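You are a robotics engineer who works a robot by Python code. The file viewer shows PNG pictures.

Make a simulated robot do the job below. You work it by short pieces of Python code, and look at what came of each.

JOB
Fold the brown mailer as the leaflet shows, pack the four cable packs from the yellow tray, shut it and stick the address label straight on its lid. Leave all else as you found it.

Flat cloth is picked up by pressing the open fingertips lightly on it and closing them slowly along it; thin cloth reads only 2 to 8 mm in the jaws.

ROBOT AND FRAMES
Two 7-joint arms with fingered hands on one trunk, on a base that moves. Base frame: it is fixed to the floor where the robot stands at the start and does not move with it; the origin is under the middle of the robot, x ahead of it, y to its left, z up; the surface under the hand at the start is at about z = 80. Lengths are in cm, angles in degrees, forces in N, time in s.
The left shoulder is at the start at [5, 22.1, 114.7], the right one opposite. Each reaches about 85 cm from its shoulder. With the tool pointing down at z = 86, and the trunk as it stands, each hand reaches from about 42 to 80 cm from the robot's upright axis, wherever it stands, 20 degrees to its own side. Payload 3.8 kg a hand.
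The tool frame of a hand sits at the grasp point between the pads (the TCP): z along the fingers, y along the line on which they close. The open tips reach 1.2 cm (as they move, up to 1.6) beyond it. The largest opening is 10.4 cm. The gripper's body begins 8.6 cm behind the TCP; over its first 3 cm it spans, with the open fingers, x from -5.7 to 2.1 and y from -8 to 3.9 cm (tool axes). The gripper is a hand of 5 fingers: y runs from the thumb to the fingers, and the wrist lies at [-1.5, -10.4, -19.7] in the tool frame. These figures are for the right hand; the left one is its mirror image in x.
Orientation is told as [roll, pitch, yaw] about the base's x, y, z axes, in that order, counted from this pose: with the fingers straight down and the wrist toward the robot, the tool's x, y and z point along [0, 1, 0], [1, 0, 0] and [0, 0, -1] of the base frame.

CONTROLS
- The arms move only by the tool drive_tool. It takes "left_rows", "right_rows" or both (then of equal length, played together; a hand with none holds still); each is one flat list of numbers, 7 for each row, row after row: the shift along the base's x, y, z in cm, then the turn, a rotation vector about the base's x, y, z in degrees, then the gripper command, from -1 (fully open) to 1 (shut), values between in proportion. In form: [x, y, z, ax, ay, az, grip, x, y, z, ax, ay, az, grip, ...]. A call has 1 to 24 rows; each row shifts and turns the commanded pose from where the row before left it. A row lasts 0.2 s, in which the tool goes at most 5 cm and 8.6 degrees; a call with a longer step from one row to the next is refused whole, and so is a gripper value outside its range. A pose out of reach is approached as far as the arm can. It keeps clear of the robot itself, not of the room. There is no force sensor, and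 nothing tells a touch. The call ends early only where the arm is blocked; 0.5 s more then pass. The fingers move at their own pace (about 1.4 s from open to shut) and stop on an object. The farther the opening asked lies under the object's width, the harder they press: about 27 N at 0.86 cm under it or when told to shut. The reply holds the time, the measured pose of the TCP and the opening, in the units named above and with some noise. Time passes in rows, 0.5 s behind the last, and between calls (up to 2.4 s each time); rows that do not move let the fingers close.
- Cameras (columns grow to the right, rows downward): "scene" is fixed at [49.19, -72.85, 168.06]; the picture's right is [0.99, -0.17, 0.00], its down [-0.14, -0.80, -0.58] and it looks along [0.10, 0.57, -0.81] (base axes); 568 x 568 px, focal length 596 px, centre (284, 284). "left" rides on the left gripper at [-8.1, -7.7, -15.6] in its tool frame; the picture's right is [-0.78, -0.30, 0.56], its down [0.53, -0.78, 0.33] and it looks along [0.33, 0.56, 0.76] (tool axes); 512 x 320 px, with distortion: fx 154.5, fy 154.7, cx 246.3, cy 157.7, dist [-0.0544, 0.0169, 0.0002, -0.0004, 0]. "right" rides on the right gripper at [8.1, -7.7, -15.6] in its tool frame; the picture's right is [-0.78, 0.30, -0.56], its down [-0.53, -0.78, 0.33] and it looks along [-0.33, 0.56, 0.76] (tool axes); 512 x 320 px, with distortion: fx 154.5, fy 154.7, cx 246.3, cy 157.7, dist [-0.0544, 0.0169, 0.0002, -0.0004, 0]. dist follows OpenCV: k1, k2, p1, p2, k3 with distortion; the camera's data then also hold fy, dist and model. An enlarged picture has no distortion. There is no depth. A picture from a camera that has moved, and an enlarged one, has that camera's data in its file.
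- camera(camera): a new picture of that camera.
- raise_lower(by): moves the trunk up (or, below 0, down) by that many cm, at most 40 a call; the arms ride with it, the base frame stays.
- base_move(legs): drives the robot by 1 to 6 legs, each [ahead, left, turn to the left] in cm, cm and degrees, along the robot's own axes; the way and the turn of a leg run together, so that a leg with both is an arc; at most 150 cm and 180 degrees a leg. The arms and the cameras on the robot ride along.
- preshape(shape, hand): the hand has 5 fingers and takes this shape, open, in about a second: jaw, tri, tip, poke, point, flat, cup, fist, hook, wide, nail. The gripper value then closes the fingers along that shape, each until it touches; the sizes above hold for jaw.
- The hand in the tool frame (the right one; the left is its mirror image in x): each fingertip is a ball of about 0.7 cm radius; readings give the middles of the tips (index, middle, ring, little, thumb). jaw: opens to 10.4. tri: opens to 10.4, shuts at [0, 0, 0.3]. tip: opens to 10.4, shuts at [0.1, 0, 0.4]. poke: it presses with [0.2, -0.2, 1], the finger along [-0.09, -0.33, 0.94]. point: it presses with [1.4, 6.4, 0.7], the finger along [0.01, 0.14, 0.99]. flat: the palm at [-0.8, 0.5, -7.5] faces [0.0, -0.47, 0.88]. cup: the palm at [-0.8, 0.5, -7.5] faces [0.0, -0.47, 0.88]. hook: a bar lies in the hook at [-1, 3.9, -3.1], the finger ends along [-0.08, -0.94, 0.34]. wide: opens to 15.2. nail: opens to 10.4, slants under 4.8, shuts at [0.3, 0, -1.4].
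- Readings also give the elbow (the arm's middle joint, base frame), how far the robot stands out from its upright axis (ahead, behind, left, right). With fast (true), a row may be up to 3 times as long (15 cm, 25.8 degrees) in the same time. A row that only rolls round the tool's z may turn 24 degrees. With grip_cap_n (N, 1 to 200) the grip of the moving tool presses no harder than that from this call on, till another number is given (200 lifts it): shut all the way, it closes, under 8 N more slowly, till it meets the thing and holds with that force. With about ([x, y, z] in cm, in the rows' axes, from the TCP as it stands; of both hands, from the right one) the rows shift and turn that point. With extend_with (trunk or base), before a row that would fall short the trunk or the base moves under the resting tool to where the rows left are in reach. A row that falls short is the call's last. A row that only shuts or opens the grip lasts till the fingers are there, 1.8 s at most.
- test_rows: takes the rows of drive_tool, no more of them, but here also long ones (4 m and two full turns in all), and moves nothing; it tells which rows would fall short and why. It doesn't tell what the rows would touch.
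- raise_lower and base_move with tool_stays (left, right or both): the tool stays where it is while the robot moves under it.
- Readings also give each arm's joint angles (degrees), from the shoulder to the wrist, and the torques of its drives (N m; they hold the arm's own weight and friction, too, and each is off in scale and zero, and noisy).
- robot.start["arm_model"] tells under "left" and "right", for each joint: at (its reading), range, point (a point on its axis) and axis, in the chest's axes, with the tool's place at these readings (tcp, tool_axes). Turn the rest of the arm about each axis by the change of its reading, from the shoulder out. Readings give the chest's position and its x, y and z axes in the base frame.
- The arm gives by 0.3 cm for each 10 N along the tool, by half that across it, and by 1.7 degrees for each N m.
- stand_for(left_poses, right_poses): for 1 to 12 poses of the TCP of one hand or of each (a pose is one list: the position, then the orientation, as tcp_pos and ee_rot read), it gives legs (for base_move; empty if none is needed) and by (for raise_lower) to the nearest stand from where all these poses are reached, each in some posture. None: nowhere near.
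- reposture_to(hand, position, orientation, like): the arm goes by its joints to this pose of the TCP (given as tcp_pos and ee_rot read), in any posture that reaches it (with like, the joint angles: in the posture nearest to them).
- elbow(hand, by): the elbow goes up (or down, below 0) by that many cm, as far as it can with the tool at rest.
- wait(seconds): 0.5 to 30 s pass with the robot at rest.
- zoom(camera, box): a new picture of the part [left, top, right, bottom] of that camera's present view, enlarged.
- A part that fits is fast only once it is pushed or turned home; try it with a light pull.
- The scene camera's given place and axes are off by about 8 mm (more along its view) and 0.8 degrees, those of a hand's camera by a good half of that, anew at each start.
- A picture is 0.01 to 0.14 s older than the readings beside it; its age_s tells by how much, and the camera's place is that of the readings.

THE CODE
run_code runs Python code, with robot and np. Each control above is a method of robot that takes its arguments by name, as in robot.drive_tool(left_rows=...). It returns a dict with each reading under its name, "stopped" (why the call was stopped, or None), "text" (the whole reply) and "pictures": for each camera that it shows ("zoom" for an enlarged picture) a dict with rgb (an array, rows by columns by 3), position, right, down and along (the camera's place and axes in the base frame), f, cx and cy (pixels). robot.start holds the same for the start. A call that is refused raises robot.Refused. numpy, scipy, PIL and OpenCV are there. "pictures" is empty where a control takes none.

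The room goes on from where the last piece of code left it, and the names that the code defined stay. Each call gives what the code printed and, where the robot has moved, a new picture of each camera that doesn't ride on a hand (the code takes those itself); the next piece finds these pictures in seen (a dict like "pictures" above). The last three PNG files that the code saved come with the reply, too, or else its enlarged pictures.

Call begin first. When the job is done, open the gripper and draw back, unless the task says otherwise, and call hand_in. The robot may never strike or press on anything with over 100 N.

Request:
begin()

```text
The code runs in /workdir/runs/start0.
time: 0.0
left_tcp_pos: [60.01, 11.8, 103.2]
left_ee_rot: [0.0, 0.0, 0.1]
left_finger_gap: 10.4
left_shape: jaw
left_fingertips: [[-0.54, 5.78, 0.34], [1.07, 5.87, 0.34], [2.78, 6.04, 0.0], [4.32, 5.66, -1.87], [-0.02, -5.89, 0.24]]
left_joint angles: [62.7, 12.2, -25.2, 95.7, 18.9, -106.2, 26.9]
left_joint torques: [15.58, 0.0, 3.35, 4.54, -0.59, 0.59, -0.02]
left_elbow: [29.91, 27.23, 100.5]
right_tcp_pos: [41.77, -27.89, 104.15]
right_ee_rot: [0.1, 0.0, 0.1]
right_finger_gap: 10.36
right_shape: jaw
right_fingertips: [[0.61, 5.75, 0.21], [-1.14, 5.9, 0.4], [-2.8, 5.89, 0.0], [-4.19, 5.72, -1.86], [-0.03, -5.86, 0.21]]
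right_joint angles: [23.9, 104.6, -0.3, 136.4, 83.5, -65.0, 50.5]
right_joint torques: [5.83, 8.41, 7.05, -3.2, -0.55, 0.75, 0.07]
right_elbow: [6.12, -50.54, 122.53]
trunk travel left (down, up): [-22.5, 23.1]
robot x, y, heading: [-0.08, -0.26, -0.2]
stands out: [67.6, 31.6, 33.8, 58.0]
chest position: [1.13, 0.03, 115.2]
chest axes: [[0.99, 0.0, -0.1411], [0.0, 1.0, 0.0001], [0.1411, -0.0001, 0.99]]
at 0 s; pictures: scene
```

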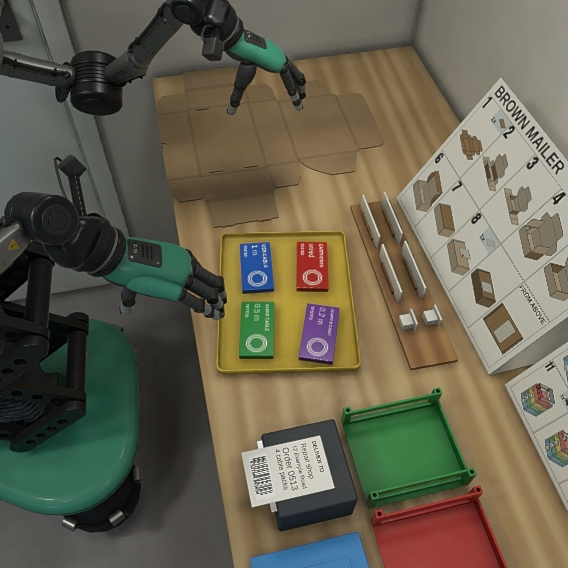

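```python
from PIL import Image
import cv2, os
def save(p,name):
    Image.fromarray(p['rgb'] if isinstance(p,dict) else p).save(name)
print(robot.start.keys())
print(robot.start['arm_model'])
r=robot.zoom(camera='scene',box=[390,70,568,380]); save(r['pictures']['zoom'],'a.png'); print(r['pictures']['zoom']['rgb'].shape)
r=robot.zoom(camera='scene',box=[150,40,400,240]); save(r['pictures']['zoom'],'b.png')
print(r['text'])
l=robot.camera(camera='left'); rr=robot.camera(camera='right')
save(np.vstack([l['pictures']['left']['rgb'],rr['pictures']['right']['rgb']]),'c.png')
print({k:v for k,v in l['pictures']['left'].items() if k!='rgb'})
```

```text
dict_keys(['stopped', 'text', 'time', 'left_tcp_pos', 'left_ee_rot', 'left_finger_gap', 'left_shape', 'left_fingertips', 'left_joint angles', 'left_joint torques', 'left_elbow', 'right_tcp_pos', 'right_ee_rot', 'right_finger_gap', 'right_shape', 'right_fingertips', 'right_joint angles', 'right_joint torques', 'right_elbow', 'trunk travel left (down, up)', 'robot x, y, heading', 'stands out', 'chest position', 'chest axes', 'pictures', 'arm_model'])
{'left': {'at': [62.71, 12.23, -25.19, 95.68, 18.93, -106.22, 26.94], 'range': [[-66.0, 170.0], [-23.0, 147.0], [-147.0, 147.0], [2.0, 144.0], [-164.0, 164.0], [-115.0, 115.0], [-172.0, 172.0]], 'point': [[3.97, 15.22, 0.02], [3.97, 22.12, 0.02], [11.58, 23.97, -3.9], [30.8, 27.07, -10.8], [37.77, 23.01, -3.46], [46.83, 13.31, 14.46], [50.73, 13.31, 10.58]], 'axis': [[0.0, -1.0, 0.0001], [0.4583, 0.0001, 0.8888], [-0.8686, -0.2119, 0.4479], [-0.0247, -0.8844, -0.4662], [-0.4065, 0.4349, -0.8035], [-0.3197, -0.8916, -0.3208], [-0.7083, 0.0, 0.7059]], 'slides': [False, False, False, False, False, False, False], 'tcp': [59.95, 11.81, -3.6], 'tool_axes': [[-0.0001, 1.0, -0.0001], [0.99,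 0.0001, 0.1409], [0.1409, -0.0001, -0.99]]}, 'right': {'at': [23.88, 104.61, -0.28, 136.36, 83.49, -64.96, 50.53], 'range': [[-66.0, 170.0], [-23.0, 147.0], [-147.0, 147.0], [2.0, 144.0], [-164.0, 164.0], [-115.0, 115.0], [-172.0, 172.0]], 'point': [[3.97, -15.2, 0.02], [3.97, -22.1, 0.02], [3.07, -30.58, 2.04], [3.7, -50.36, 7.94], [12.86, -45.0, 10.42], [28.61, -29.4, 12.87], [32.51, -29.4, 8.99]], 'axis': [[0.0, -1.0, 0.0001], [-0.9143, 0.0, -0.405], [-0.1022, -0.9677, 0.2306], [-0.3874, 0.2522, 0.8867], [0.7063, 0.6994, 0.1096], [0.5448, -0.6358, 0.5467], [0.7085, 0.0003, -0.7057]], 'slides': [False, False, False, False, False, False, False], 'tcp': [41.74, -27.9, -5.18], 'tool_axes': [[-0.0001, 1.0, 0.0003], [0.99, 0.0, 0.1411], [0.1411, 0.0003, -0.99]]}}
(568, 568, 3)
2.27 times; it has an f, cx and cy of its own
{'position': array([ 52.27,   3.73, 118.66]), 'right': array([-0.2972, -0.7756, -0.5568]), 'down': array([-0.7771,  0.5353, -0.331 ]), 'along': array([ 0.5548,  0.3343, -0.7619]), 'f': 154.5, 'cx': 246.3, 'cy': 157.7, 'fy': 154.7, 'dist': array([-0.0544,  0.0169,  0.0002, -0.0004,  0.    ]), 'model': 'radial', 'age_s': 0.048}
at 0 s; pictures: a.png, b.png, c.png
```

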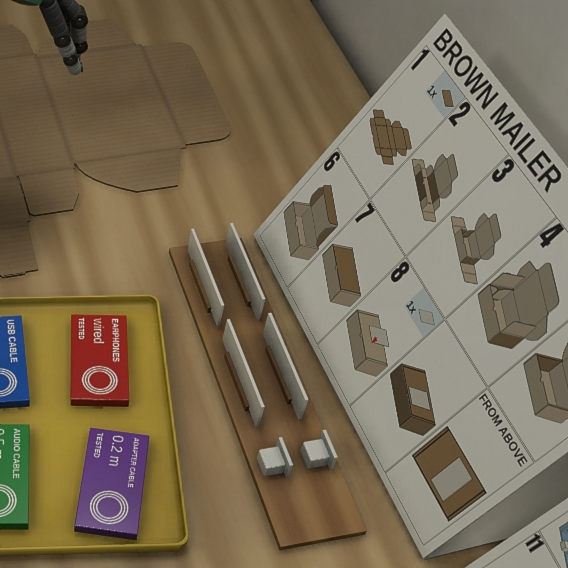

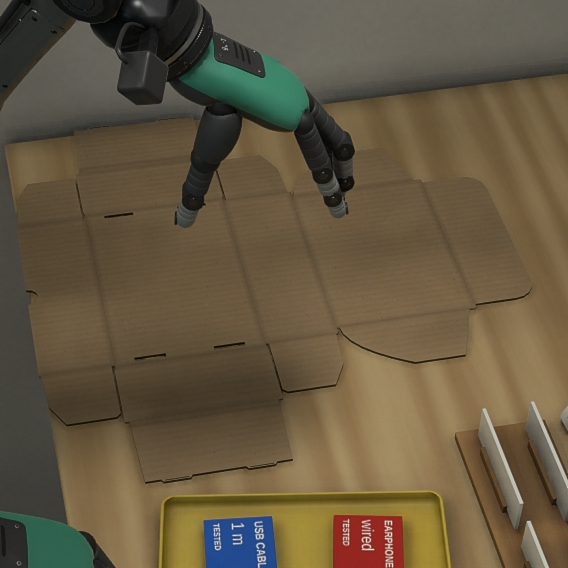

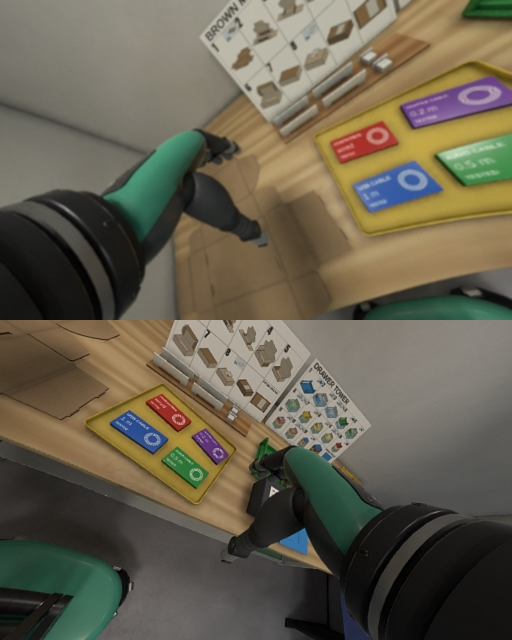

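```python
def zoom(cam,box):
    return robot.zoom(camera=cam,box=[float(b) for b in box])['pictures']['zoom']
def ray(p,u,v):
    x=(u-p['cx'])/p['f']; y=(v-p['cy'])/p.get('fy',p['f'])
    if 'dist' in p and p['dist'] is not None:
        K=np.array([[p['f'],0,p['cx']],[0,p.get('fy',p['f']),p['cy']],[0,0,1.]])
        x,y=cv2.undistortPointsIter(np.array([[[u,v]]],float),K,np.array(p['dist'],float),None,None,(3,100,1e-9))[0,0]
    d=np.array(p['right'])*x+np.array(p['down'])*y+np.array(p['along'])
    return d/np.linalg.norm(d)
def onz(p,u,v,z):
    d=ray(p,u,v); o=np.array(p['position']); return o+d*(z-o[2])/d[2]
def proj(p,P):
    P=np.asarray(P,float); d=P-np.array(p['position'])
    z=d@np.array(p['along']); x=d@np.array(p['right'])/z; y=d@np.array(p['down'])/z
    if 'dist' in p and p['dist'] is not None:
        k1,k2,p1,p2,k3=p['dist']; r2=x*x+y*y; s=1+k1*r2+k2*r2*r2+k3*r2**3
        x,y=x*s+2*p1*x*y+p2*(r2+2*x*x), y*s+p1*(r2+2*y*y)+2*p2*x*y
    u=p['cx']+p['f']*x; v=p['cy']+p.get('fy',p['f'])*y
    u=np.where(z>0,u,-1e4)
    return np.stack([u,v],-1)
def mosaic(pics,O,ex,ey,W,H,res):
    # plane O+ex*i/res+ey*j/res
    i,j=np.meshgrid(np.arange(int(W*res)),np.arange(int(H*res)))
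    P=np.array(O)+i[...,None]*np.array(ex)/res+j[...,None]*np.array(ey)/res
    out=np.zeros(i.shape+(3,),np.uint8)
    for p in pics:
        uv=proj(p,P).astype(np.float32); h,w=p['rgb'].shape[:2]
        m=(uv[...,0]>=1)&(uv[...,0]<w-2)&(uv[...,1]>=1)&(uv[...,1]<h-2)
        im=cv2.remap(p['rgb'],uv[...,0],uv[...,1],cv2.INTER_CUBIC)
        out[m]=im[m]
    return out
sc=robot.camera(camera='scene')['pictures']['scene']
print({k:v for k,v in sc.items() if k!='rgb'})
pics=[]
for x in (390,478):
    for y in (70,150,230,290):
        pics.append(zoom('scene',[x,y,min(x+95,568),y+95]))
A=onz(sc,397,197,80);B=onz(sc,490,374,80);print(A,B)
ex=(B-A)/np.linalg.norm(B-A)
# top-left corner lies in the plane through A perpendicular to ex
d=ray(sc,500,79);o=sc['position'];T=o+d*((A-o)@ex)/(d@ex);print(T)
ey=(A-T)/np.linalg.norm(A-T)
im=mosaic([sc]+pics,T-ex-ey,ex,ey,np.linalg.norm(B-A)+2,np.linalg.norm(A-T)+2,36)
print(im.shape);save(im,'a.png')
```

```text
{'position': array([ 49.19, -72.85, 168.06]), 'right': array([ 0.9857, -0.1684,  0.    ]), 'down': array([-0.1368, -0.8008, -0.5831]), 'along': array([ 0.0982,  0.5748, -0.8124]), 'f': 596.3, 'cx': 284.0, 'cy': 284.0, 'age_s': 0.04}
[86.11154722  7.02523839 80.        ] [ 90.07791425 -34.1447559   80.        ]
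[100.94196795   8.45401906 105.01000363]
(1120, 1560, 3)
at 0 s; pictures: a.png
```

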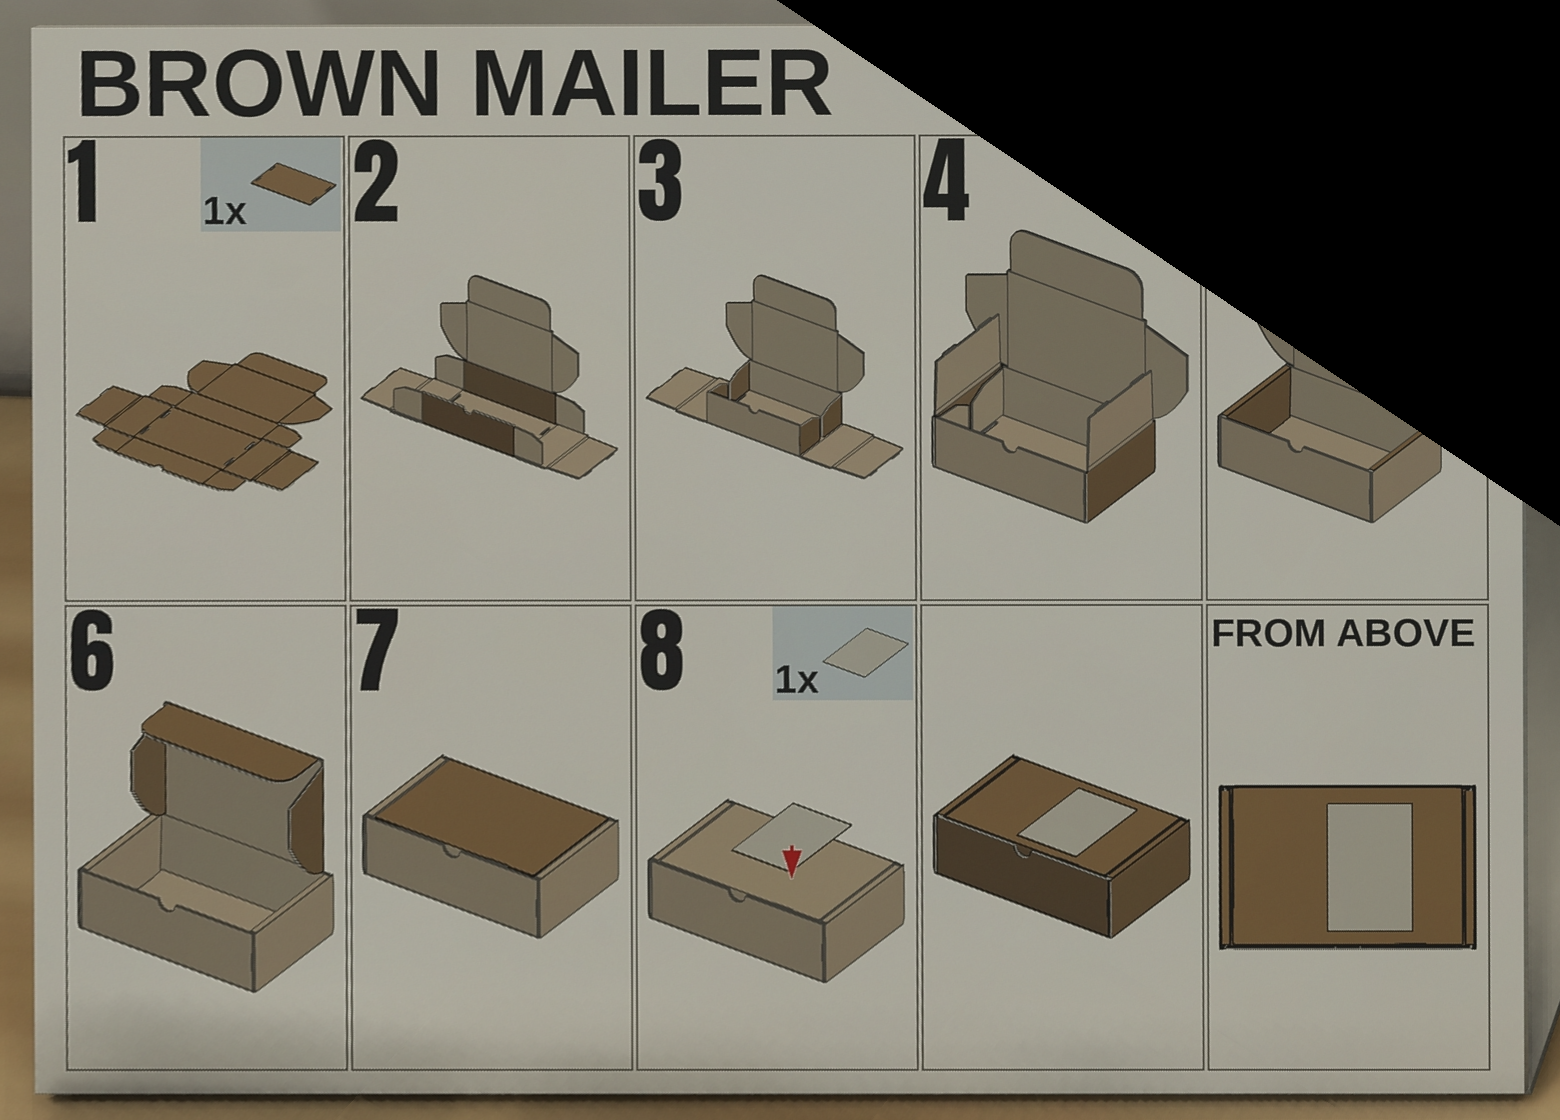

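```python
def topview(pics,x0,x1,y0,y1,z,res,grid=5):
    # image: right = -y, down = -x (as robot sees)
    im=mosaic(pics,[x1,y1,z],[0,-1,0],[-1,0,0],y1-y0,x1-x0,res).copy()
    if grid:
        for x in np.arange(np.ceil(x0/grid)*grid,x1,grid):
            v=int((x1-x)*res); cv2.line(im,(0,v),(12,v),(255,255,0),1); cv2.putText(im,'%g'%x,(14,v+4),0,0.4,(255,255,0),1)
            for y in np.arange(np.ceil(y0/grid)*grid,y1,grid):
                u=int((y1-y)*res); cv2.drawMarker(im,(u,v),(0,255,255),0,5,1)
        for y in np.arange(np.ceil(y0/grid)*grid,y1,grid):
            u=int((y1-y)*res); cv2.line(im,(u,0),(u,12),(255,255,0),1); cv2.putText(im,'%g'%y,(u-8,24),0,0.4,(255,255,0),1)
    return im
def tiles(x0,y0,x1,y1,s=110):
    out=[]
    nx=int(np.ceil((x1-x0-s)/(s-6)))+1; ny=int(np.ceil((y1-y0-s)/(s-6)))+1
    for x in np.linspace(x0,x1-s,max(nx,1)):
        for y in np.linspace(y0,y1-s,max(ny,1)):
            out.append(zoom('scene',[round(x),round(y),round(x)+s,round(y)+s]))
    return out
T0=tiles(145,40,420,240)
save(topview([sc]+T0,35,100,-5,65,80.2,18),'a.png')
save(topview([sc],25,110,-80,70,80,7,10),'b.png')
save(zoom('scene',[230,405,370,545]),'c.png')
```

```text
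at 0 s; pictures: a.png, b.png, c.png
```

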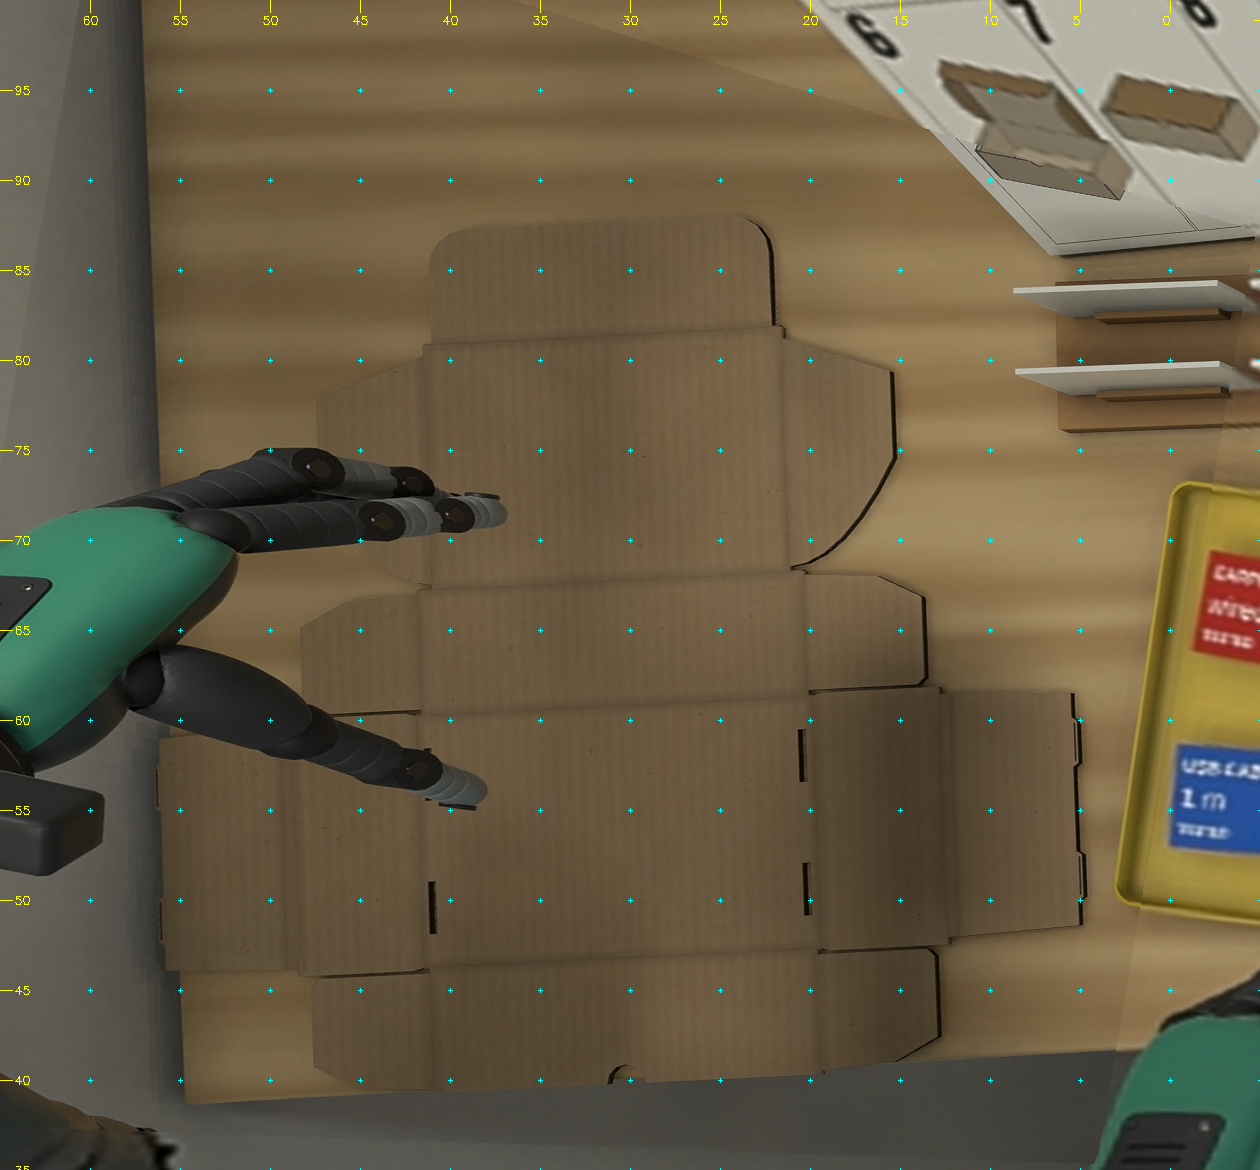

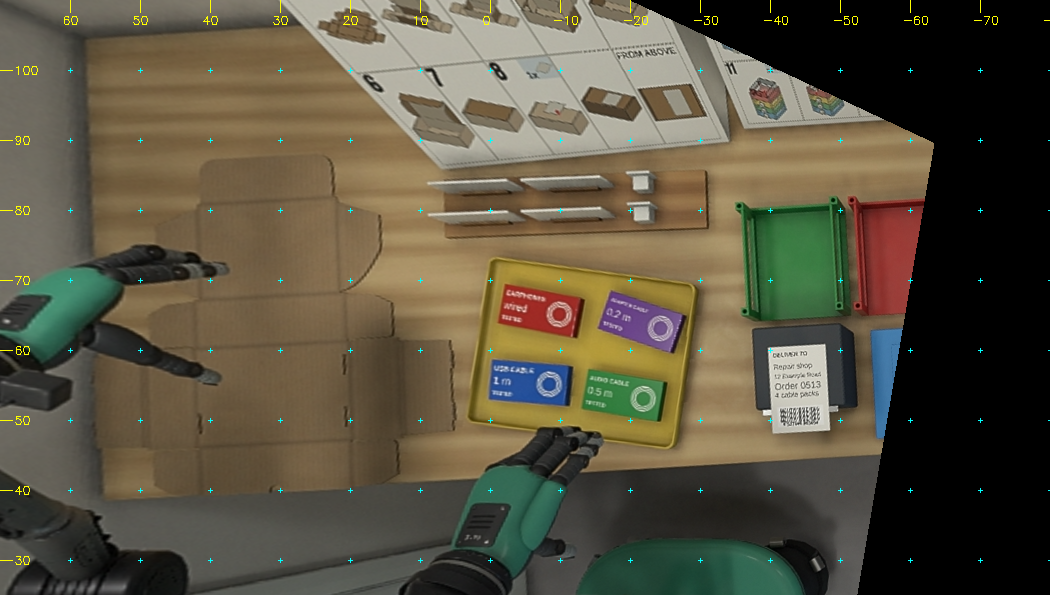

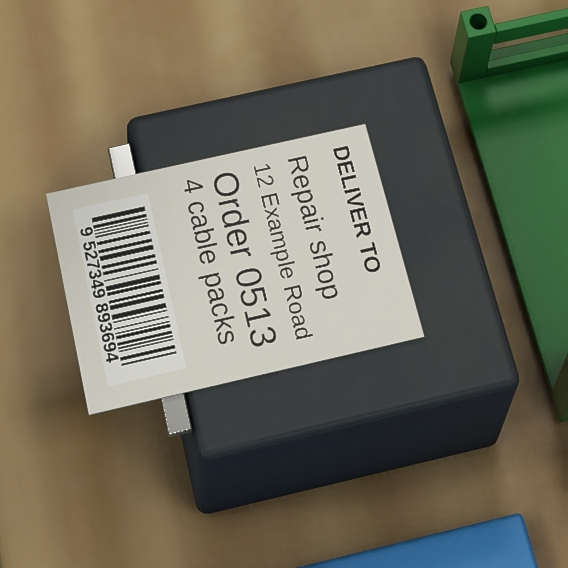

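```python
import time
save(zoom('scene',[0,0,300,300]),'a.png')
save(zoom('left',[0,0,320,320]),'b.png')
save(zoom('right',[0,0,320,320]),'c.png')
```

```text
at 0 s; pictures: a.png, b.png, c.png
```

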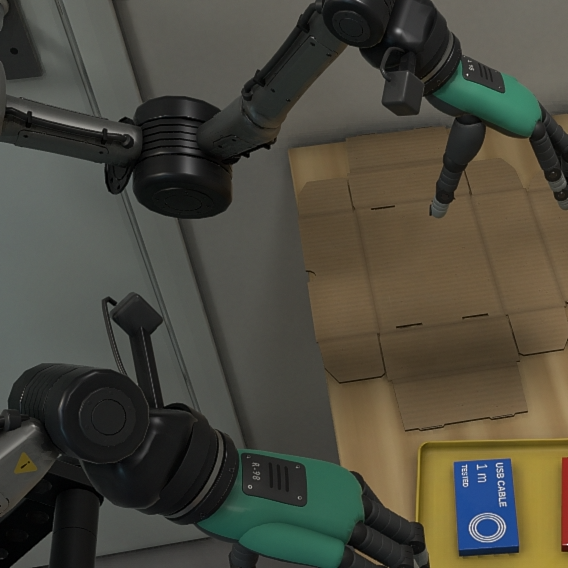

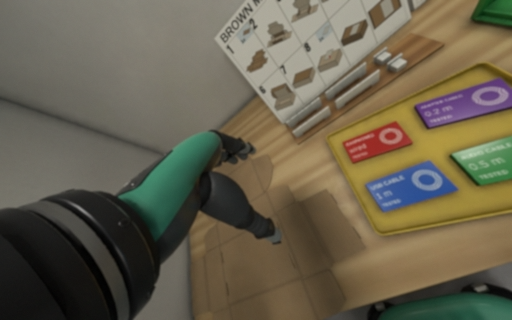

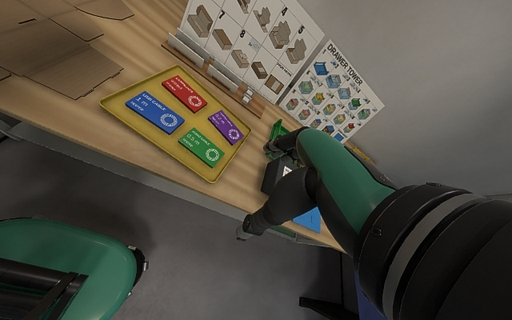

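```python
for uv in [(200,540),(270,535),(160,546)]:
    print(onz(sc,uv[0]*300/568,uv[1]*300/568,0))
print(onz(sc,412,44,80),onz(sc,153,79,80),onz(sc,232,567,80))
save(zoom('scene',[60,230,180,350]),'a.png')
from scipy.spatial.transform import Rotation as Rot
R0=np.array([[0,1,0],[1,0,0],[0,0,-1.]]).T
def eul2R(e): return Rot.from_euler('xyz',e,degrees=True).as_matrix()@R0
def R2eul(R): return Rot.from_matrix(R@R0.T).as_euler('xyz',degrees=True)
print(robot.stand_for(left_poses=[[50,45,86,0,0,0],[75,40,86,0,0,0]],right_poses=[[50,15,86,0,0,0],[75,20,86,0,0,0]]))
```

```text
[ 8.51233598 55.95413344  0.        ]
[ 2.11730108e+01  5.49355301e+01 -2.84217094e-14]
[1.33047586e+00 5.58173955e+01 2.84217094e-14]
[104.80314901  58.38490137  80.        ] [38.92730544 54.80674745 80.        ] [ 44.9305141  -55.91685766  80.        ]
{'stopped': None, 'text': 'legs: [[15.0, 7.5, 0.0], [0.0, 0.0, 15.0]]\nby: -10.0', 'legs': [[15.0, 7.5, 0.0], [0.0, 0.0, 15.0]], 'by': -10.0, 'pictures': {}}
at 0 s; pictures: scene, a.png
```

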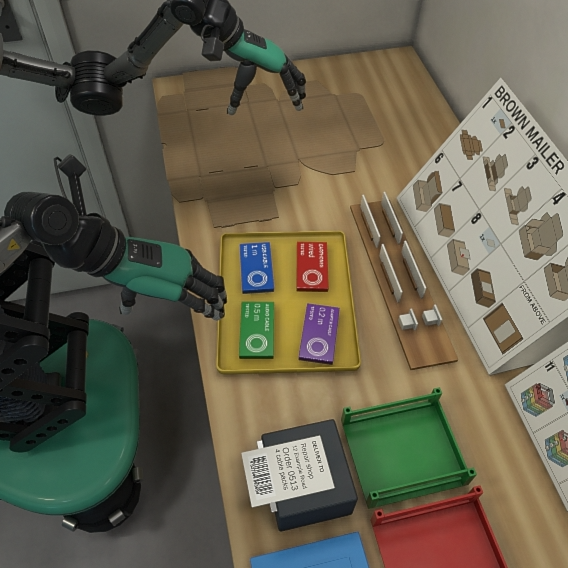

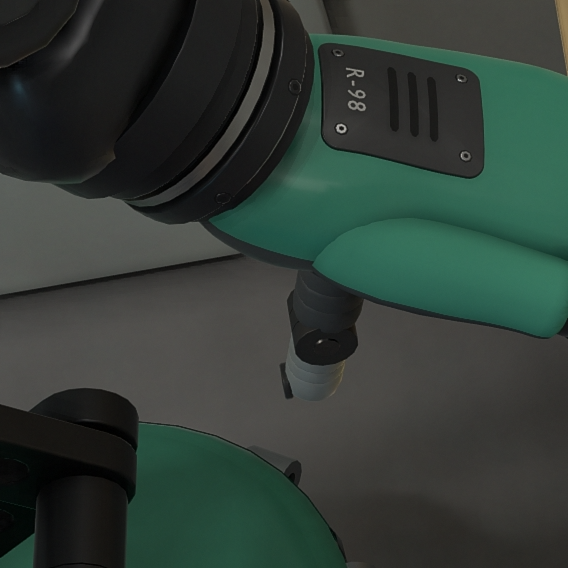

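```python
S={}; CMD={}; GRIP={'left':-1.0,'right':-1.0}
def upd(r):
    for k,v in r.items():
        if k not in('pictures','text'): S[k]=v
    return r
upd(robot.start)
def meas(h): return np.array(S[h+'_tcp_pos'],float), eul2R(S[h+'_ee_rot'])
def sync(h=None):
    for k in ([h] if h else ['left','right']): CMD[k]=meas(k)
sync()
def rv(R): return Rot.from_matrix(R).as_rotvec(degrees=True)
def Rv(v): return Rot.from_rotvec(np.array(v,float),degrees=True).as_matrix()
def Rx(a): return Rv([a,0,0])
def Ry(a): return Rv([0,a,0])
def Rz(a): return Rv([0,0,a])
def asR(R):
    R=np.array(R,float); return eul2R(R) if R.ndim==1 else R
def st(h=None):
    for k in ([h] if h else ['left','right']):
        p,R=meas(k)
        print(k,'p',p.round(2),'e',np.round(S[k+'_ee_rot'],1),'err',(p-CMD[k][0]).round(2),rv(R@CMD[k][1].T).round(1),'gap',S[k+'_finger_gap'],S[k+'_shape'],'q',np.round(S[k+'_joint angles']).astype(int).tolist(),'elb',np.round(S[k+'_elbow']).tolist())
def plan(paths,step=3.0,astep=7.0):
    # paths: {hand:[(p,R,grip or None),...]} same length; returns rows per hand
    hs=list(paths); n=len(paths[hs[0]]); cur={h:(CMD[h][0].copy(),CMD[h][1].copy(),GRIP[h]) for h in hs}
    rows={h:[] for h in hs}
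    for i in range(n):
        tg={}; m=1
        for h in hs:
            w=paths[h][i]; p=cur[h][0] if w[0] is None else np.array(w[0],float)
            R=cur[h][1] if (len(w)<2 or w[1] is None) else asR(w[1]); g=cur[h][2] if (len(w)<3 or w[2] is None) else w[2]
            tg[h]=(p,R,g); m=max(m,int(np.ceil(np.linalg.norm(p-cur[h][0])/step-1e-6)),int(np.ceil(np.linalg.norm(rv(R@cur[h][1].T))/astep-1e-6)))
        for h in hs:
            dp=(tg[h][0]-cur[h][0])/m; dr=rv(tg[h][1]@cur[h][1].T)/m
            for k in range(m): rows[h].append(list(dp)+list(dr)+[float(tg[h][2])])
            cur[h]=tg[h]
    return rows
def play(rows,**kw):
    hs=list(rows); n=len(rows[hs[0]])
    for i in range(0,n,24):
        a={h+'_rows':[float(x) for r in rows[h][i:i+24] for x in r] for h in hs}
        r=upd(robot.drive_tool(**a,**kw))
        for h in hs:
            for w in rows[h][i:i+24]:
                CMD[h]=(CMD[h][0]+np.array(w[:3]),Rv(w[3:6])@CMD[h][1]); GRIP[h]=w[6]
        if r['stopped']:
            print('STOPPED',r['stopped']); 
            for h in hs: sync(h)
            raise RuntimeError('stopped')
    return r
def go(h,p=None,R=None,g=None,step=3.0,astep=7.0,**kw): return play(plan({h:[(p,R,g)]},step,astep),**kw)
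def path(h,w,step=3.0,astep=7.0,**kw): return play(plan({h:w},step,astep),**kw)
def both(l,r,step=3.0,astep=7.0,**kw): return play(plan({'left':l,'right':r},step,astep),**kw)
def rel(h,d,**kw): return go(h,CMD[h][0]+np.array(d,float),**kw)
def test(h,w):
    rows=plan({h:w},20,40)[h]
    r=robot.test_rows(**{h+'_rows':[float(x) for q in rows for x in q]}); return r['text']
def shape(h,s):
    r=upd(robot.preshape(shape=s,hand=h)); GRIP[h]=-1.0; return r
def cam(c):
    r=upd(robot.camera(camera=c)); return r['pictures'][c]
def tips(h):
    p,R=meas(h); return p+np.array(S[h+'_fingertips'])@R.T
r=go('right',[52,-15,100],[0,0,0]); print(r['text']); st()
print(test('right',[([60,5,90],[0,0,30])]))
```

```text
time: 1.7
left_tcp_pos: [60.03, 11.83, 103.08]
left_ee_rot: [0.0, 0.0, 0.1]
left_finger_gap: 10.4
left_shape: jaw
left_fingertips: [[-0.54, 5.78, 0.34], [1.07, 5.87, 0.34], [2.78, 6.04, 0.0], [4.32, 5.66, -1.87], [-0.02, -5.89, 0.24]]
left_joint angles: [62.6, 12.2, -25.2, 95.6, 18.9, -106.1, 26.9]
left_joint torques: [15.4, 0.28, 3.45, 4.5, -0.53, 0.55, -0.04]
left_elbow: [30.22, 27.18, 100.14]
right_tcp_pos: [51.88, -14.81, 99.79]
right_ee_rot: [-0.1, 0.3, -0.1]
right_finger_gap: 10.37
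right_shape: jaw
right_fingertips: [[0.61, 5.75, 0.21], [-1.14, 5.9, 0.4], [-2.8, 5.89, 0.0], [-4.19, 5.72, -1.86], [-0.03, -5.86, 0.21]]
right_joint angles: [-33.3, 137.4, 43.8, 117.8, 78.9, -52.4, 75.3]
right_joint torques: [11.63, 2.0, 6.84, -3.81, -0.7, 0.46, 0.09]
right_elbow: [21.97, -40.47, 130.6]
right joints allow a turn about the tool's z of: [60.0, -130.0]
trunk travel left (down, up): [-22.5, 23.1]
robot x, y, heading: [-0.08, -0.26, -0.2]
stands out: [67.6, 31.6, 33.9, 48.0]
chest position: [1.14, 0.07, 115.25]
chest axes: [[0.9901, -0.0001, -0.1407], [0.0001, 1.0, -0.0003], [0.1407, 0.0003, 0.9901]]
left p [ 60.03  11.83 103.08] e [0.  0.  0.1] err [ 0.02  0.03 -0.12] [0. 0. 0.] gap 10.4 jaw q [63, 12, -25, 96, 19, -106, 27] elb [30.0, 27.0, 100.0]
right p [ 51.88 -14.81  99.79] e [-0.1  0.3 -0.1] err [-0.12  0.19 -0.21] [-0.1  0.3 -0.1] gap 10.37 jaw q [-33, 137, 44, 118, 79, -52, 75] elb [22.0, -40.0, 131.0]
right hand would fall short: row 2 (row 2: joint 1, 2 at its end (1 is at the shoulder); short by 10.2 cm and 12.0 degrees; another posture of the arm reaches the last pose; with extend_with the robot looks for a place from which the rows are in reach)
right fingertips at the last pose, as now bent (base frame): [[64.6, 8.4, 89.8], [65.6, 7.0, 89.7], [66.4, 5.5, 90.1], [67.0, 4.1, 92.0], [54.8, 2.1, 89.9]]
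at 2 s; pictures: scene
```

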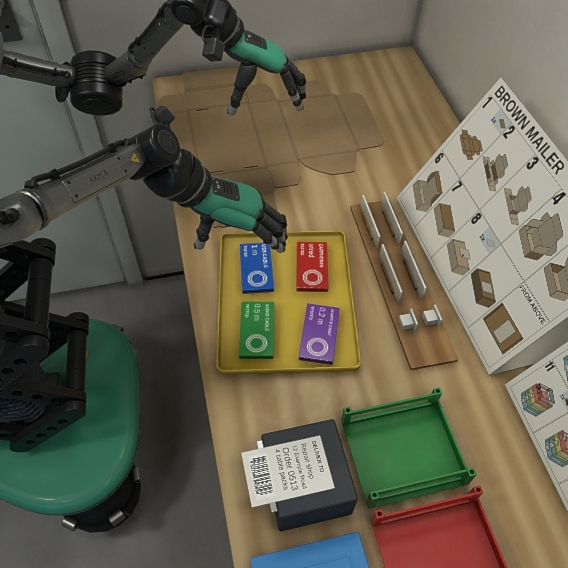

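```python
from scipy.optimize import least_squares
AM=robot.start['arm_model']
def chest(): return np.array(S['chest position'],float), np.array(S['chest axes'],float).T
def fk(h,q,ch=None,pts=False):
    m=AM[h]; Rr=np.eye(3); t=np.zeros(3); P=[]
    for i in range(7):
        p=np.array(m['point'][i]); a=np.array(m['axis'][i]); a=a/np.linalg.norm(a)
        P.append(Rr@p+t)
        Ri=Rv(a*(q[i]-m['at'][i])); t=t+Rr@(p-Ri@p); Rr=Rr@Ri
    c,C=ch if ch is not None else chest()
    p=C@(Rr@np.array(m['tcp'])+t)+c; R=C@Rr@np.array(m['tool_axes']).T
    if pts: return p,R,np.array(P)@C.T+c
    return p,R
for h in ['left','right']:
    p,R,P=fk(h,S[h+'_joint angles'],pts=True); print(p.round(2),R2eul(R).round(1),P.round(1))
def ik(h,p,R,q0,ch=None,w=0.01,marg=5):
    rg=np.array(AM[h]['range']); R=asR(R); q0=np.array(q0,float); p=np.array(p,float)
    def f(q):
        pp,RR=fk(h,q,ch); return np.r_[pp-p,rv(RR@R.T)*0.3,(q-q0)*w]
    s=least_squares(f,np.clip(q0,rg[:,0]+marg+.1,rg[:,1]-marg-.1),bounds=(rg[:,0]+marg,rg[:,1]-marg))
    return s.x,np.linalg.norm(s.fun[:6])
def iks(h,p,R,ch=None,n=14):
    rg=np.array(AM[h]['range']); rs=np.random.RandomState(0); out=[]
    for k in range(n):
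        q0=np.array([rs.uniform(0,90),rs.uniform(0,90),rs.uniform(-70,70),rs.uniform(40,120),rs.uniform(-120,120),rs.uniform(-90,60),rs.uniform(-120,120)])
        q,e=ik(h,p,R,q0,ch,w=0.002)
        if e<0.15:
            P=fk(h,q,ch,True)[2]; mg=np.min(np.minimum(q-rg[:,0],rg[:,1]-q)); out.append((mg,q,P[3]))
    out.sort(key=lambda x:-x[0]); return out
for o in iks('right',[55,-12,98],[0,0,20]): print(round(o[0]),o[1].round(),o[2].round())
```

```text
[ 60.02  11.85 103.12] [-0.   0.1 -0. ] [[  5.1  15.3 114.7]
 [  5.1  22.2 114.7]
 [ 12.1  24.  109.7]
 [ 30.1  27.1 100.2]
 [ 38.   23.1 106.4]
 [ 49.6  13.4 122.9]
 [ 52.9  13.4 118.5]]
[ 51.91 -14.75  99.91] [-0.1  0.1  0. ] [[  5.1 -15.1 114.7]
 [  5.1 -22.  114.7]
 [  9.3 -28.  119.6]
 [ 21.8 -40.3 130.5]
 [ 29.8 -33.3 127.9]
 [ 41.5 -16.2 119.7]
 [ 44.8 -16.2 115.3]]
35 [ 79.  48. -62. 109.  60. -76.  36.] [ 26. -42. 109.]
31 [  88.   50.  -74.  109. -116.   71. -141.] [ 26. -43. 112.]
24 [ 58.  33. -35. 109.  45. -91.  25.] [ 26. -37. 100.]
21 [  64.   39.  -43.  109. -129.   87. -151.] [ 26. -39. 103.]
19 [ 53.  27. -29. 109.  39. -96.  20.] [ 26. -34.  98.]
15 [  50.   20.  -23.  109.   33. -100.   14.] [ 26. -31.  96.]
15 [  50.   20.  -22.  109.   33. -100.   14.] [ 26. -31.  96.]
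14 [  49.   19.  -21.  109.   31. -101.   13.] [ 26. -31.  95.]
8 [  45.    3.  -10.  109.   15. -107.   -1.] [ 25. -23.  93.]
7 [  43.  -11.   -1.  109.    0. -108.  -15.] [ 24. -16.  93.]
5 [ -38.  142.   42.  109.  -91.   36. -130.] [ 24. -38. 130.]
5 [  43.  -18.    3.  109.   -6. -108.  -21.] [ 24. -13.  94.]
5 [  43.  -18.    3.  109.   -6. -108.  -21.] [ 24. -13.  94.]
at 2 s; pictures: none, as the robot has not moved
```

```python
def repost(h,p,R,like):
    R=asR(R); r=upd(robot.reposture_to(hand=h,position=[float(x) for x in p],orientation=[float(x) for x in R2eul(R)],like=[float(x) for x in like])); CMD[h]=(np.array(p,float),R)
    if r['stopped']: print('STOPPED',r['stopped']); sync(h)
    return r
repost('right',[58,-15,98],[0,0,0],[79,48,-62,109,60,-76,36]); st('right')
def zat(P,s=95,c='scene'):
    u,v=proj(sc,P); u=np.clip(u,s/2,568-s/2); v=np.clip(v,s/2,568-s/2)
    return zoom(c,[round(u-s/2),round(v-s/2),round(u-s/2)+s,round(v-s/2)+s])
def mark(p,Ps,r=None):
    im=p['rgb'].copy()
    for P in np.atleast_2d(Ps):
        u,v=proj(p,P); rad=(0.7 if r is None else r)*p['f']/((P-p['position'])@p['along'])
        cv2.circle(im,(int(round(u)),int(round(v))),max(int(round(rad)),2),(255,0,0),1)
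    return im
def grid(ims,n=2,s=None):
    ims=[i['rgb'] if isinstance(i,dict) else i for i in ims]
    if s: ims=[cv2.resize(i,None,fx=s,fy=s,interpolation=cv2.INTER_AREA) for i in ims]
    H=max(i.shape[0] for i in ims);W=max(i.shape[1] for i in ims)
    out=np.zeros((H*int(np.ceil(len(ims)/n)),W*n,3),np.uint8)
    for k,i in enumerate(ims): out[H*(k//n):H*(k//n)+i.shape[0],W*(k%n):W*(k%n)+i.shape[1]]=i
    return out
go('right',[58,-15,98],[-45,0,0]); st('right')
ims=[]; SH={}
for s,g in [('jaw',1),('poke',-1),('point',-1),('nail',0.4),('flat',-1),('hook',-1)]:
    shape('right',s); 
    if g!=-1: go('right',g=g)
    SH[s]=S['right_fingertips']; print(s,SH[s],S['right_finger_gap'])
    ims.append(mark(zat(np.array([56,-18,102]),170),tips('right')))
shape('right','jaw')
save(grid(ims,3,0.8),'a.png')
```

```text
right p [ 58.05 -14.93  98.03] e [0.  0.3 0.2] err [0.05 0.07 0.03] [-0.   0.3  0.2] gap 10.37 jaw q [73, 41, -53, 104, 46, -89, 48] elb [27.0, -40.0, 106.0]
right p [ 58.04 -14.9   98.14] e [-44.9  -0.1  -0.2] err [0.04 0.1  0.14] [ 0.1 -0.1 -0.2] gap 10.37 jaw q [86, 24, -79, 93, 24, -111, 37] elb [32.0, -31.0, 110.0]
jaw [[0.57, 0.3, 0.4], [-1.07, 0.24, 0.41], [-2.66, 0.36, 0.0], [-4.4, 0.6, -1.26], [0.0, -0.74, 0.26]] 0.01
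poke [[0.21, 0.42, 0.44], [-0.91, -0.32, -4.25], [-2.46, -0.68, -5.24], [-3.86, -0.9, -5.65], [1.08, -0.07, -3.94]] 0.01
point [[1.45, 6.79, -0.17], [-1.02, -0.8, -5.16], [-2.5, -1.03, -5.68], [-3.69, -1.1, -6.0], [1.87, 3.43, -2.73]] 0.01
nail [[0.16, 2.31, -1.38], [-0.89, -0.37, -4.69], [-2.51, -0.63, -5.5], [-3.53, -0.9, -6.11], [0.14, -2.3, -1.51]] 3.1
flat [[1.08, 9.2, -2.12], [-1.06, 10.21, -1.61], [-3.22, 9.41, -1.97], [-5.62, 6.65, -2.76], [4.71, 5.32, -4.55]] 9.62
hook [[0.76, 3.29, -1.64], [-0.95, 3.9, -0.89], [-2.76, 3.37, -1.43], [-4.7, 2.55, -2.96], [4.78, 5.03, -4.17]] 4.02
at 21 s; pictures: scene, a.png
```

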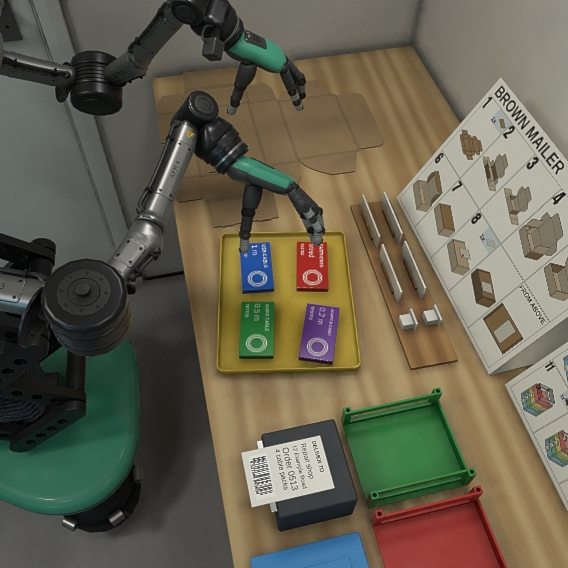

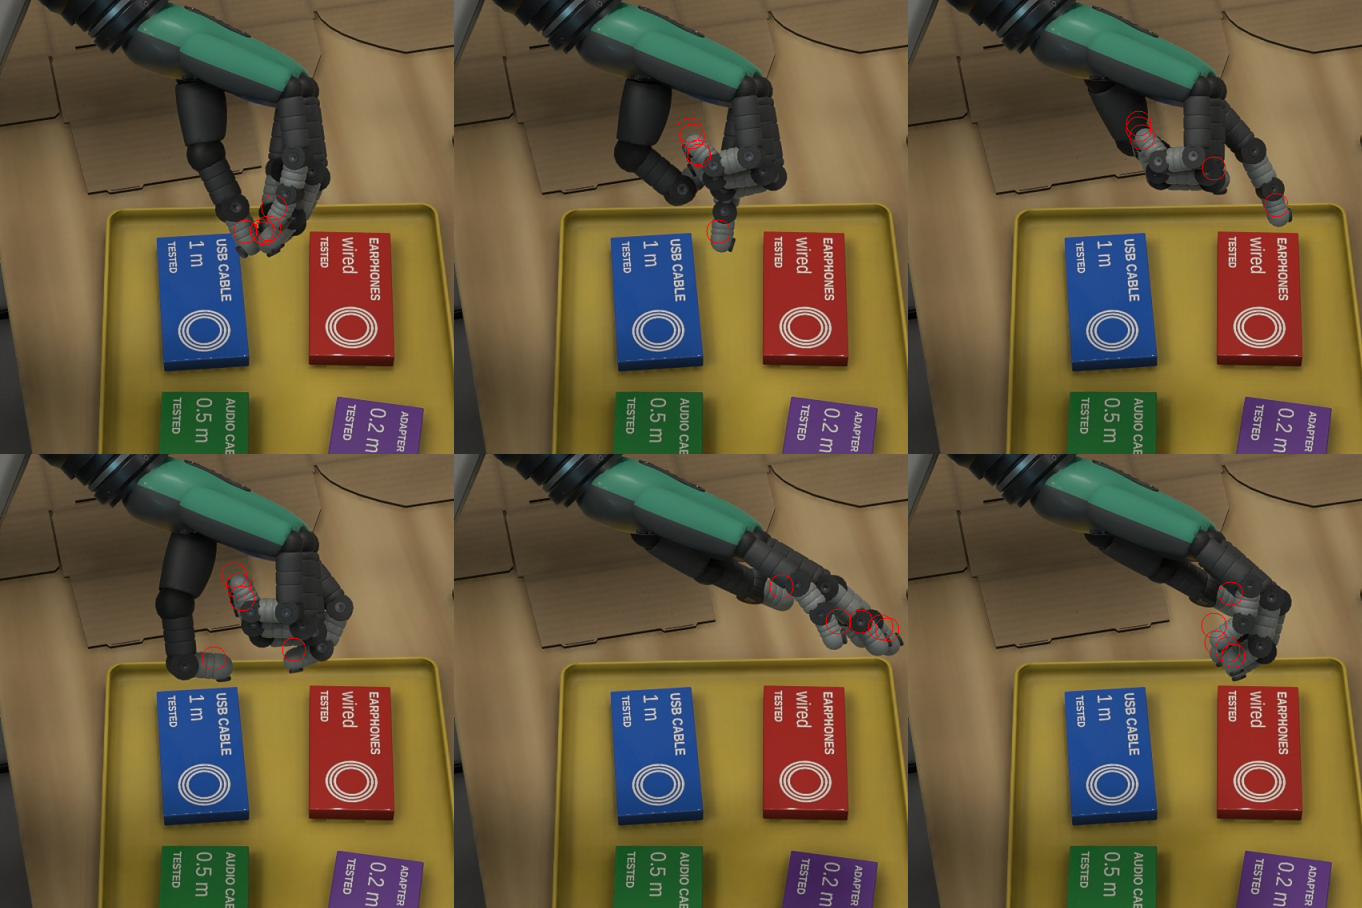

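```python
def bmove(legs,**kw):
    r=upd(robot.base_move(legs=legs,**kw)); 
    if r['stopped']: print('STOPPED',r['stopped'])
    ts=kw.get('tool_stays')
    for h in ['left','right']:
        if ts not in (h,'both'): sync(h)
    print('base',S['robot x, y, heading'],'out',S['stands out']); return r
go('right',[58,-15,98],[0,0,0])
shape('right','point'); shape('left','point')
bmove([[2,8,0]]); st()
CAL=[]; HP=[]
def tipgo(h,P,R,tip=None,**kw):
    R=asR(R); t=np.array(S[h+'_fingertips'][0] if tip is None else tip); return go(h,np.array(P,float)-R@t,R,**kw)
def rec(h):
    upd(robot.wait(seconds=0.5)); P=tips(h)[0]; z=zat(P,30); CAL.append((P,z,meas(h)[1]))
    p=cam(h); HP.append((h,p,meas(h)))
for P,e in [([60,-10,88],[0,0,0]),([72,-8,90],[0,0,0]),([56,-30,92],[0,0,0]),([66,0,102],[0,-10,10])]:
    tipgo('right',P,e); rec('right')
st()
for P,e in [([62,30,100],[0,0,0]),([55,32,86],[0,0,0]),([75,32,86],[0,0,0]),([75,22,96],[0,-10,-10])]:
    tipgo('left',P,e); rec('left'); st('left')
save(grid([cv2.resize(mark(c[1],c[0]),(300,300),interpolation=cv2.INTER_AREA) for c in CAL],4),'a.png')
```

```text
base [2.47, 7.9, 0.2] out [67.0, 33.9, 34.1, 47.0]
left p [ 62.01  20.1  103.01] e [-0.1  0.1  0.2] err [0. 0. 0.] [0. 0. 0.] gap 0.0 point q [63, 12, -25, 96, 19, -106, 27] elb [32.0, 35.0, 100.0]
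right p [60.17 -6.72 98.09] e [-0.3 -0.1  0. ] err [0. 0. 0.] [0. 0. 0.] gap 0.05 point q [72, 41, -53, 104, 45, -88, 48] elb [29.0, -31.0, 106.0]
left p [ 62.04  19.85 103.04] e [0.  0.  0.1] err [ 0.03 -0.25  0.03] [ 0.1 -0.1 -0.1] gap 0.0 point q [63, 12, -25, 96, 19, -106, 27] elb [32.0, 35.0, 100.0]
right p [ 60.47  -2.42 100.97] e [ 0.2 -9.8 10.1] err [ 0.05 -0.11 -0.21] [0.2 0.2 0.1] gap 0.05 point q [72, 39, -52, 108, 42, -81, 44] elb [29.0, -31.0, 106.0]
left p [ 55.89  30.98 100.22] e [0.  0.1 0.1] err [-0.08 -0.27 -0.04] [-0.   0.1  0.1] gap 0.0 point q [46, 26, -11, 114, 27, -108, 21] elb [26.0, 43.0, 96.0]
left p [48.83 32.87 86.49] e [0.  0.  0.1] err [-0.14 -0.38  0.23] [-0.   0.   0.1] gap 0.0 point q [12, 31, -4, 128, 23, -90, 21] elb [12.0, 45.0, 90.0]
left p [68.85 32.99 86.51] e [0.  0.  0.1] err [-0.12 -0.26  0.25] [-0.   0.   0.1] gap 0.0 point q [50, 20, -16, 77, 21, -77, 11] elb [28.0, 39.0, 96.0]
left p [69.36 24.11 95.3 ] e [  0.2 -10.1  -9.9] err [ 0.04 -0.16  0.09] [ 0.2 -0.1  0.1] gap 0.0 point q [53, 16, -20, 87, 21, -78, 10] elb [29.0, 37.0, 97.0]
at 47 s; pictures: scene, a.png
```

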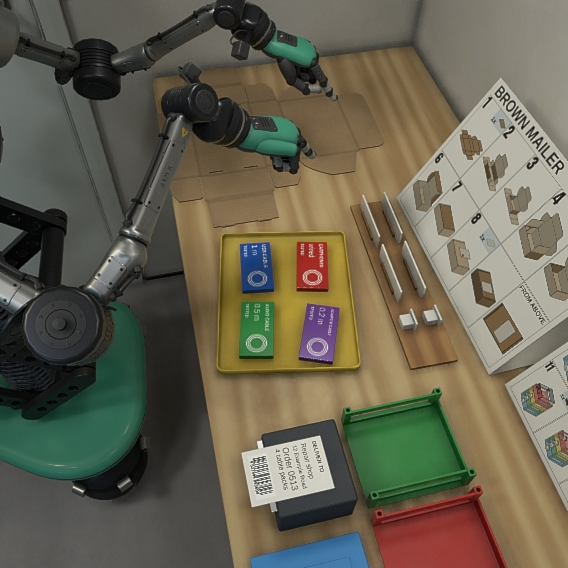

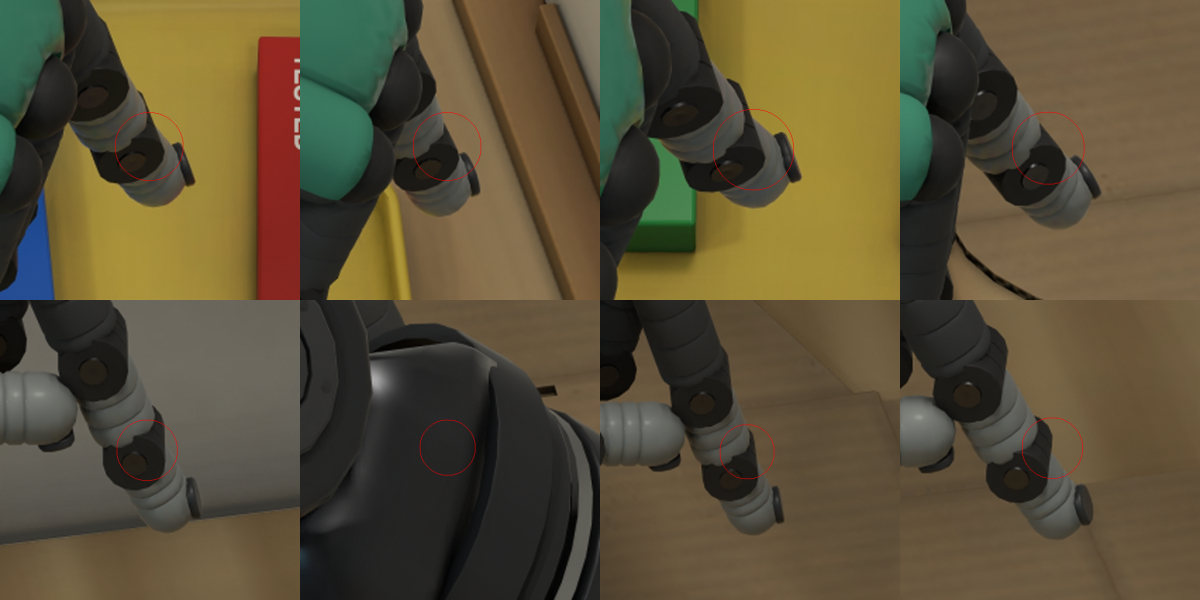

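```python
obs={0:(153,176),1:(138,185),2:(152,172),3:(158,196),4:(165,206),6:(151,210),7:(155,212)}
COR={'scene':np.zeros(6),'left':np.zeros(6),'right':np.zeros(6)}
def fix(p,c,x=None):
    x=COR[c] if x is None else x
    q=dict(p); raw=p.get('raw') or {k:np.array(p[k],float) for k in('position','right','down','along')}
    q['raw']=raw; q['cam']=c
    if c=='scene': B=np.eye(3)
    else: B=p['B']
    D=B@Rv(x[3:])@B.T
    q['position']=raw['position']+B@x[:3]
    for k in('right','down','along'): q[k]=D@raw[k]
    return q
def fres(x):
    r=[]
    for i,(u,v) in obs.items():
        P,z,_=CAL[i]; s=z['rgb'].shape[0]/300
        r+=list((proj(fix(z,'scene',x),P)-(np.array([u,v])+.5)*s+.5)/z['f']*596/0.4)
    return np.r_[r,x[:3]/0.8,x[3:]/0.6]
s=least_squares(fres,np.zeros(6)); print(s.x.round(2),s.fun.round(1)); COR['scene']=s.x
print(CAL[0][1]['rgb'].shape,{k:v for k,v in CAL[0][1].items() if k!='rgb'})
for h,p,(pp,R) in HP: p['B']=R
save(topview([fix(p,'scene') for p in [sc]+T0],35,95,-10,60,80.25,12),'a.png')
save(grid([topview([HP[i][1]],35,95,-10,60,80.25,8) for i in (1,3,4,7)],2),'b.png')
```

```text
[-0.76 -0.94  0.82  0.44 -0.69  0.26] [-0.9  1.1  1.3  1.   0.1 -1.  -0.7  0.1 -0.3  0.5 -0.1 -0.4  0.7 -1.3
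 -1.  -1.2  1.   0.7 -1.1  0.4]
(568, 568, 3) {'position': array([ 49.19, -72.85, 168.06]), 'right': array([ 0.9857, -0.1684,  0.    ]), 'down': array([-0.1368, -0.8008, -0.5831]), 'along': array([ 0.0982,  0.5748, -0.8124]), 'f': 9540.9, 'cx': 284.0, 'cy': 748.0, 'age_s': 0.027}
at 47 s; pictures: a.png, b.png
```

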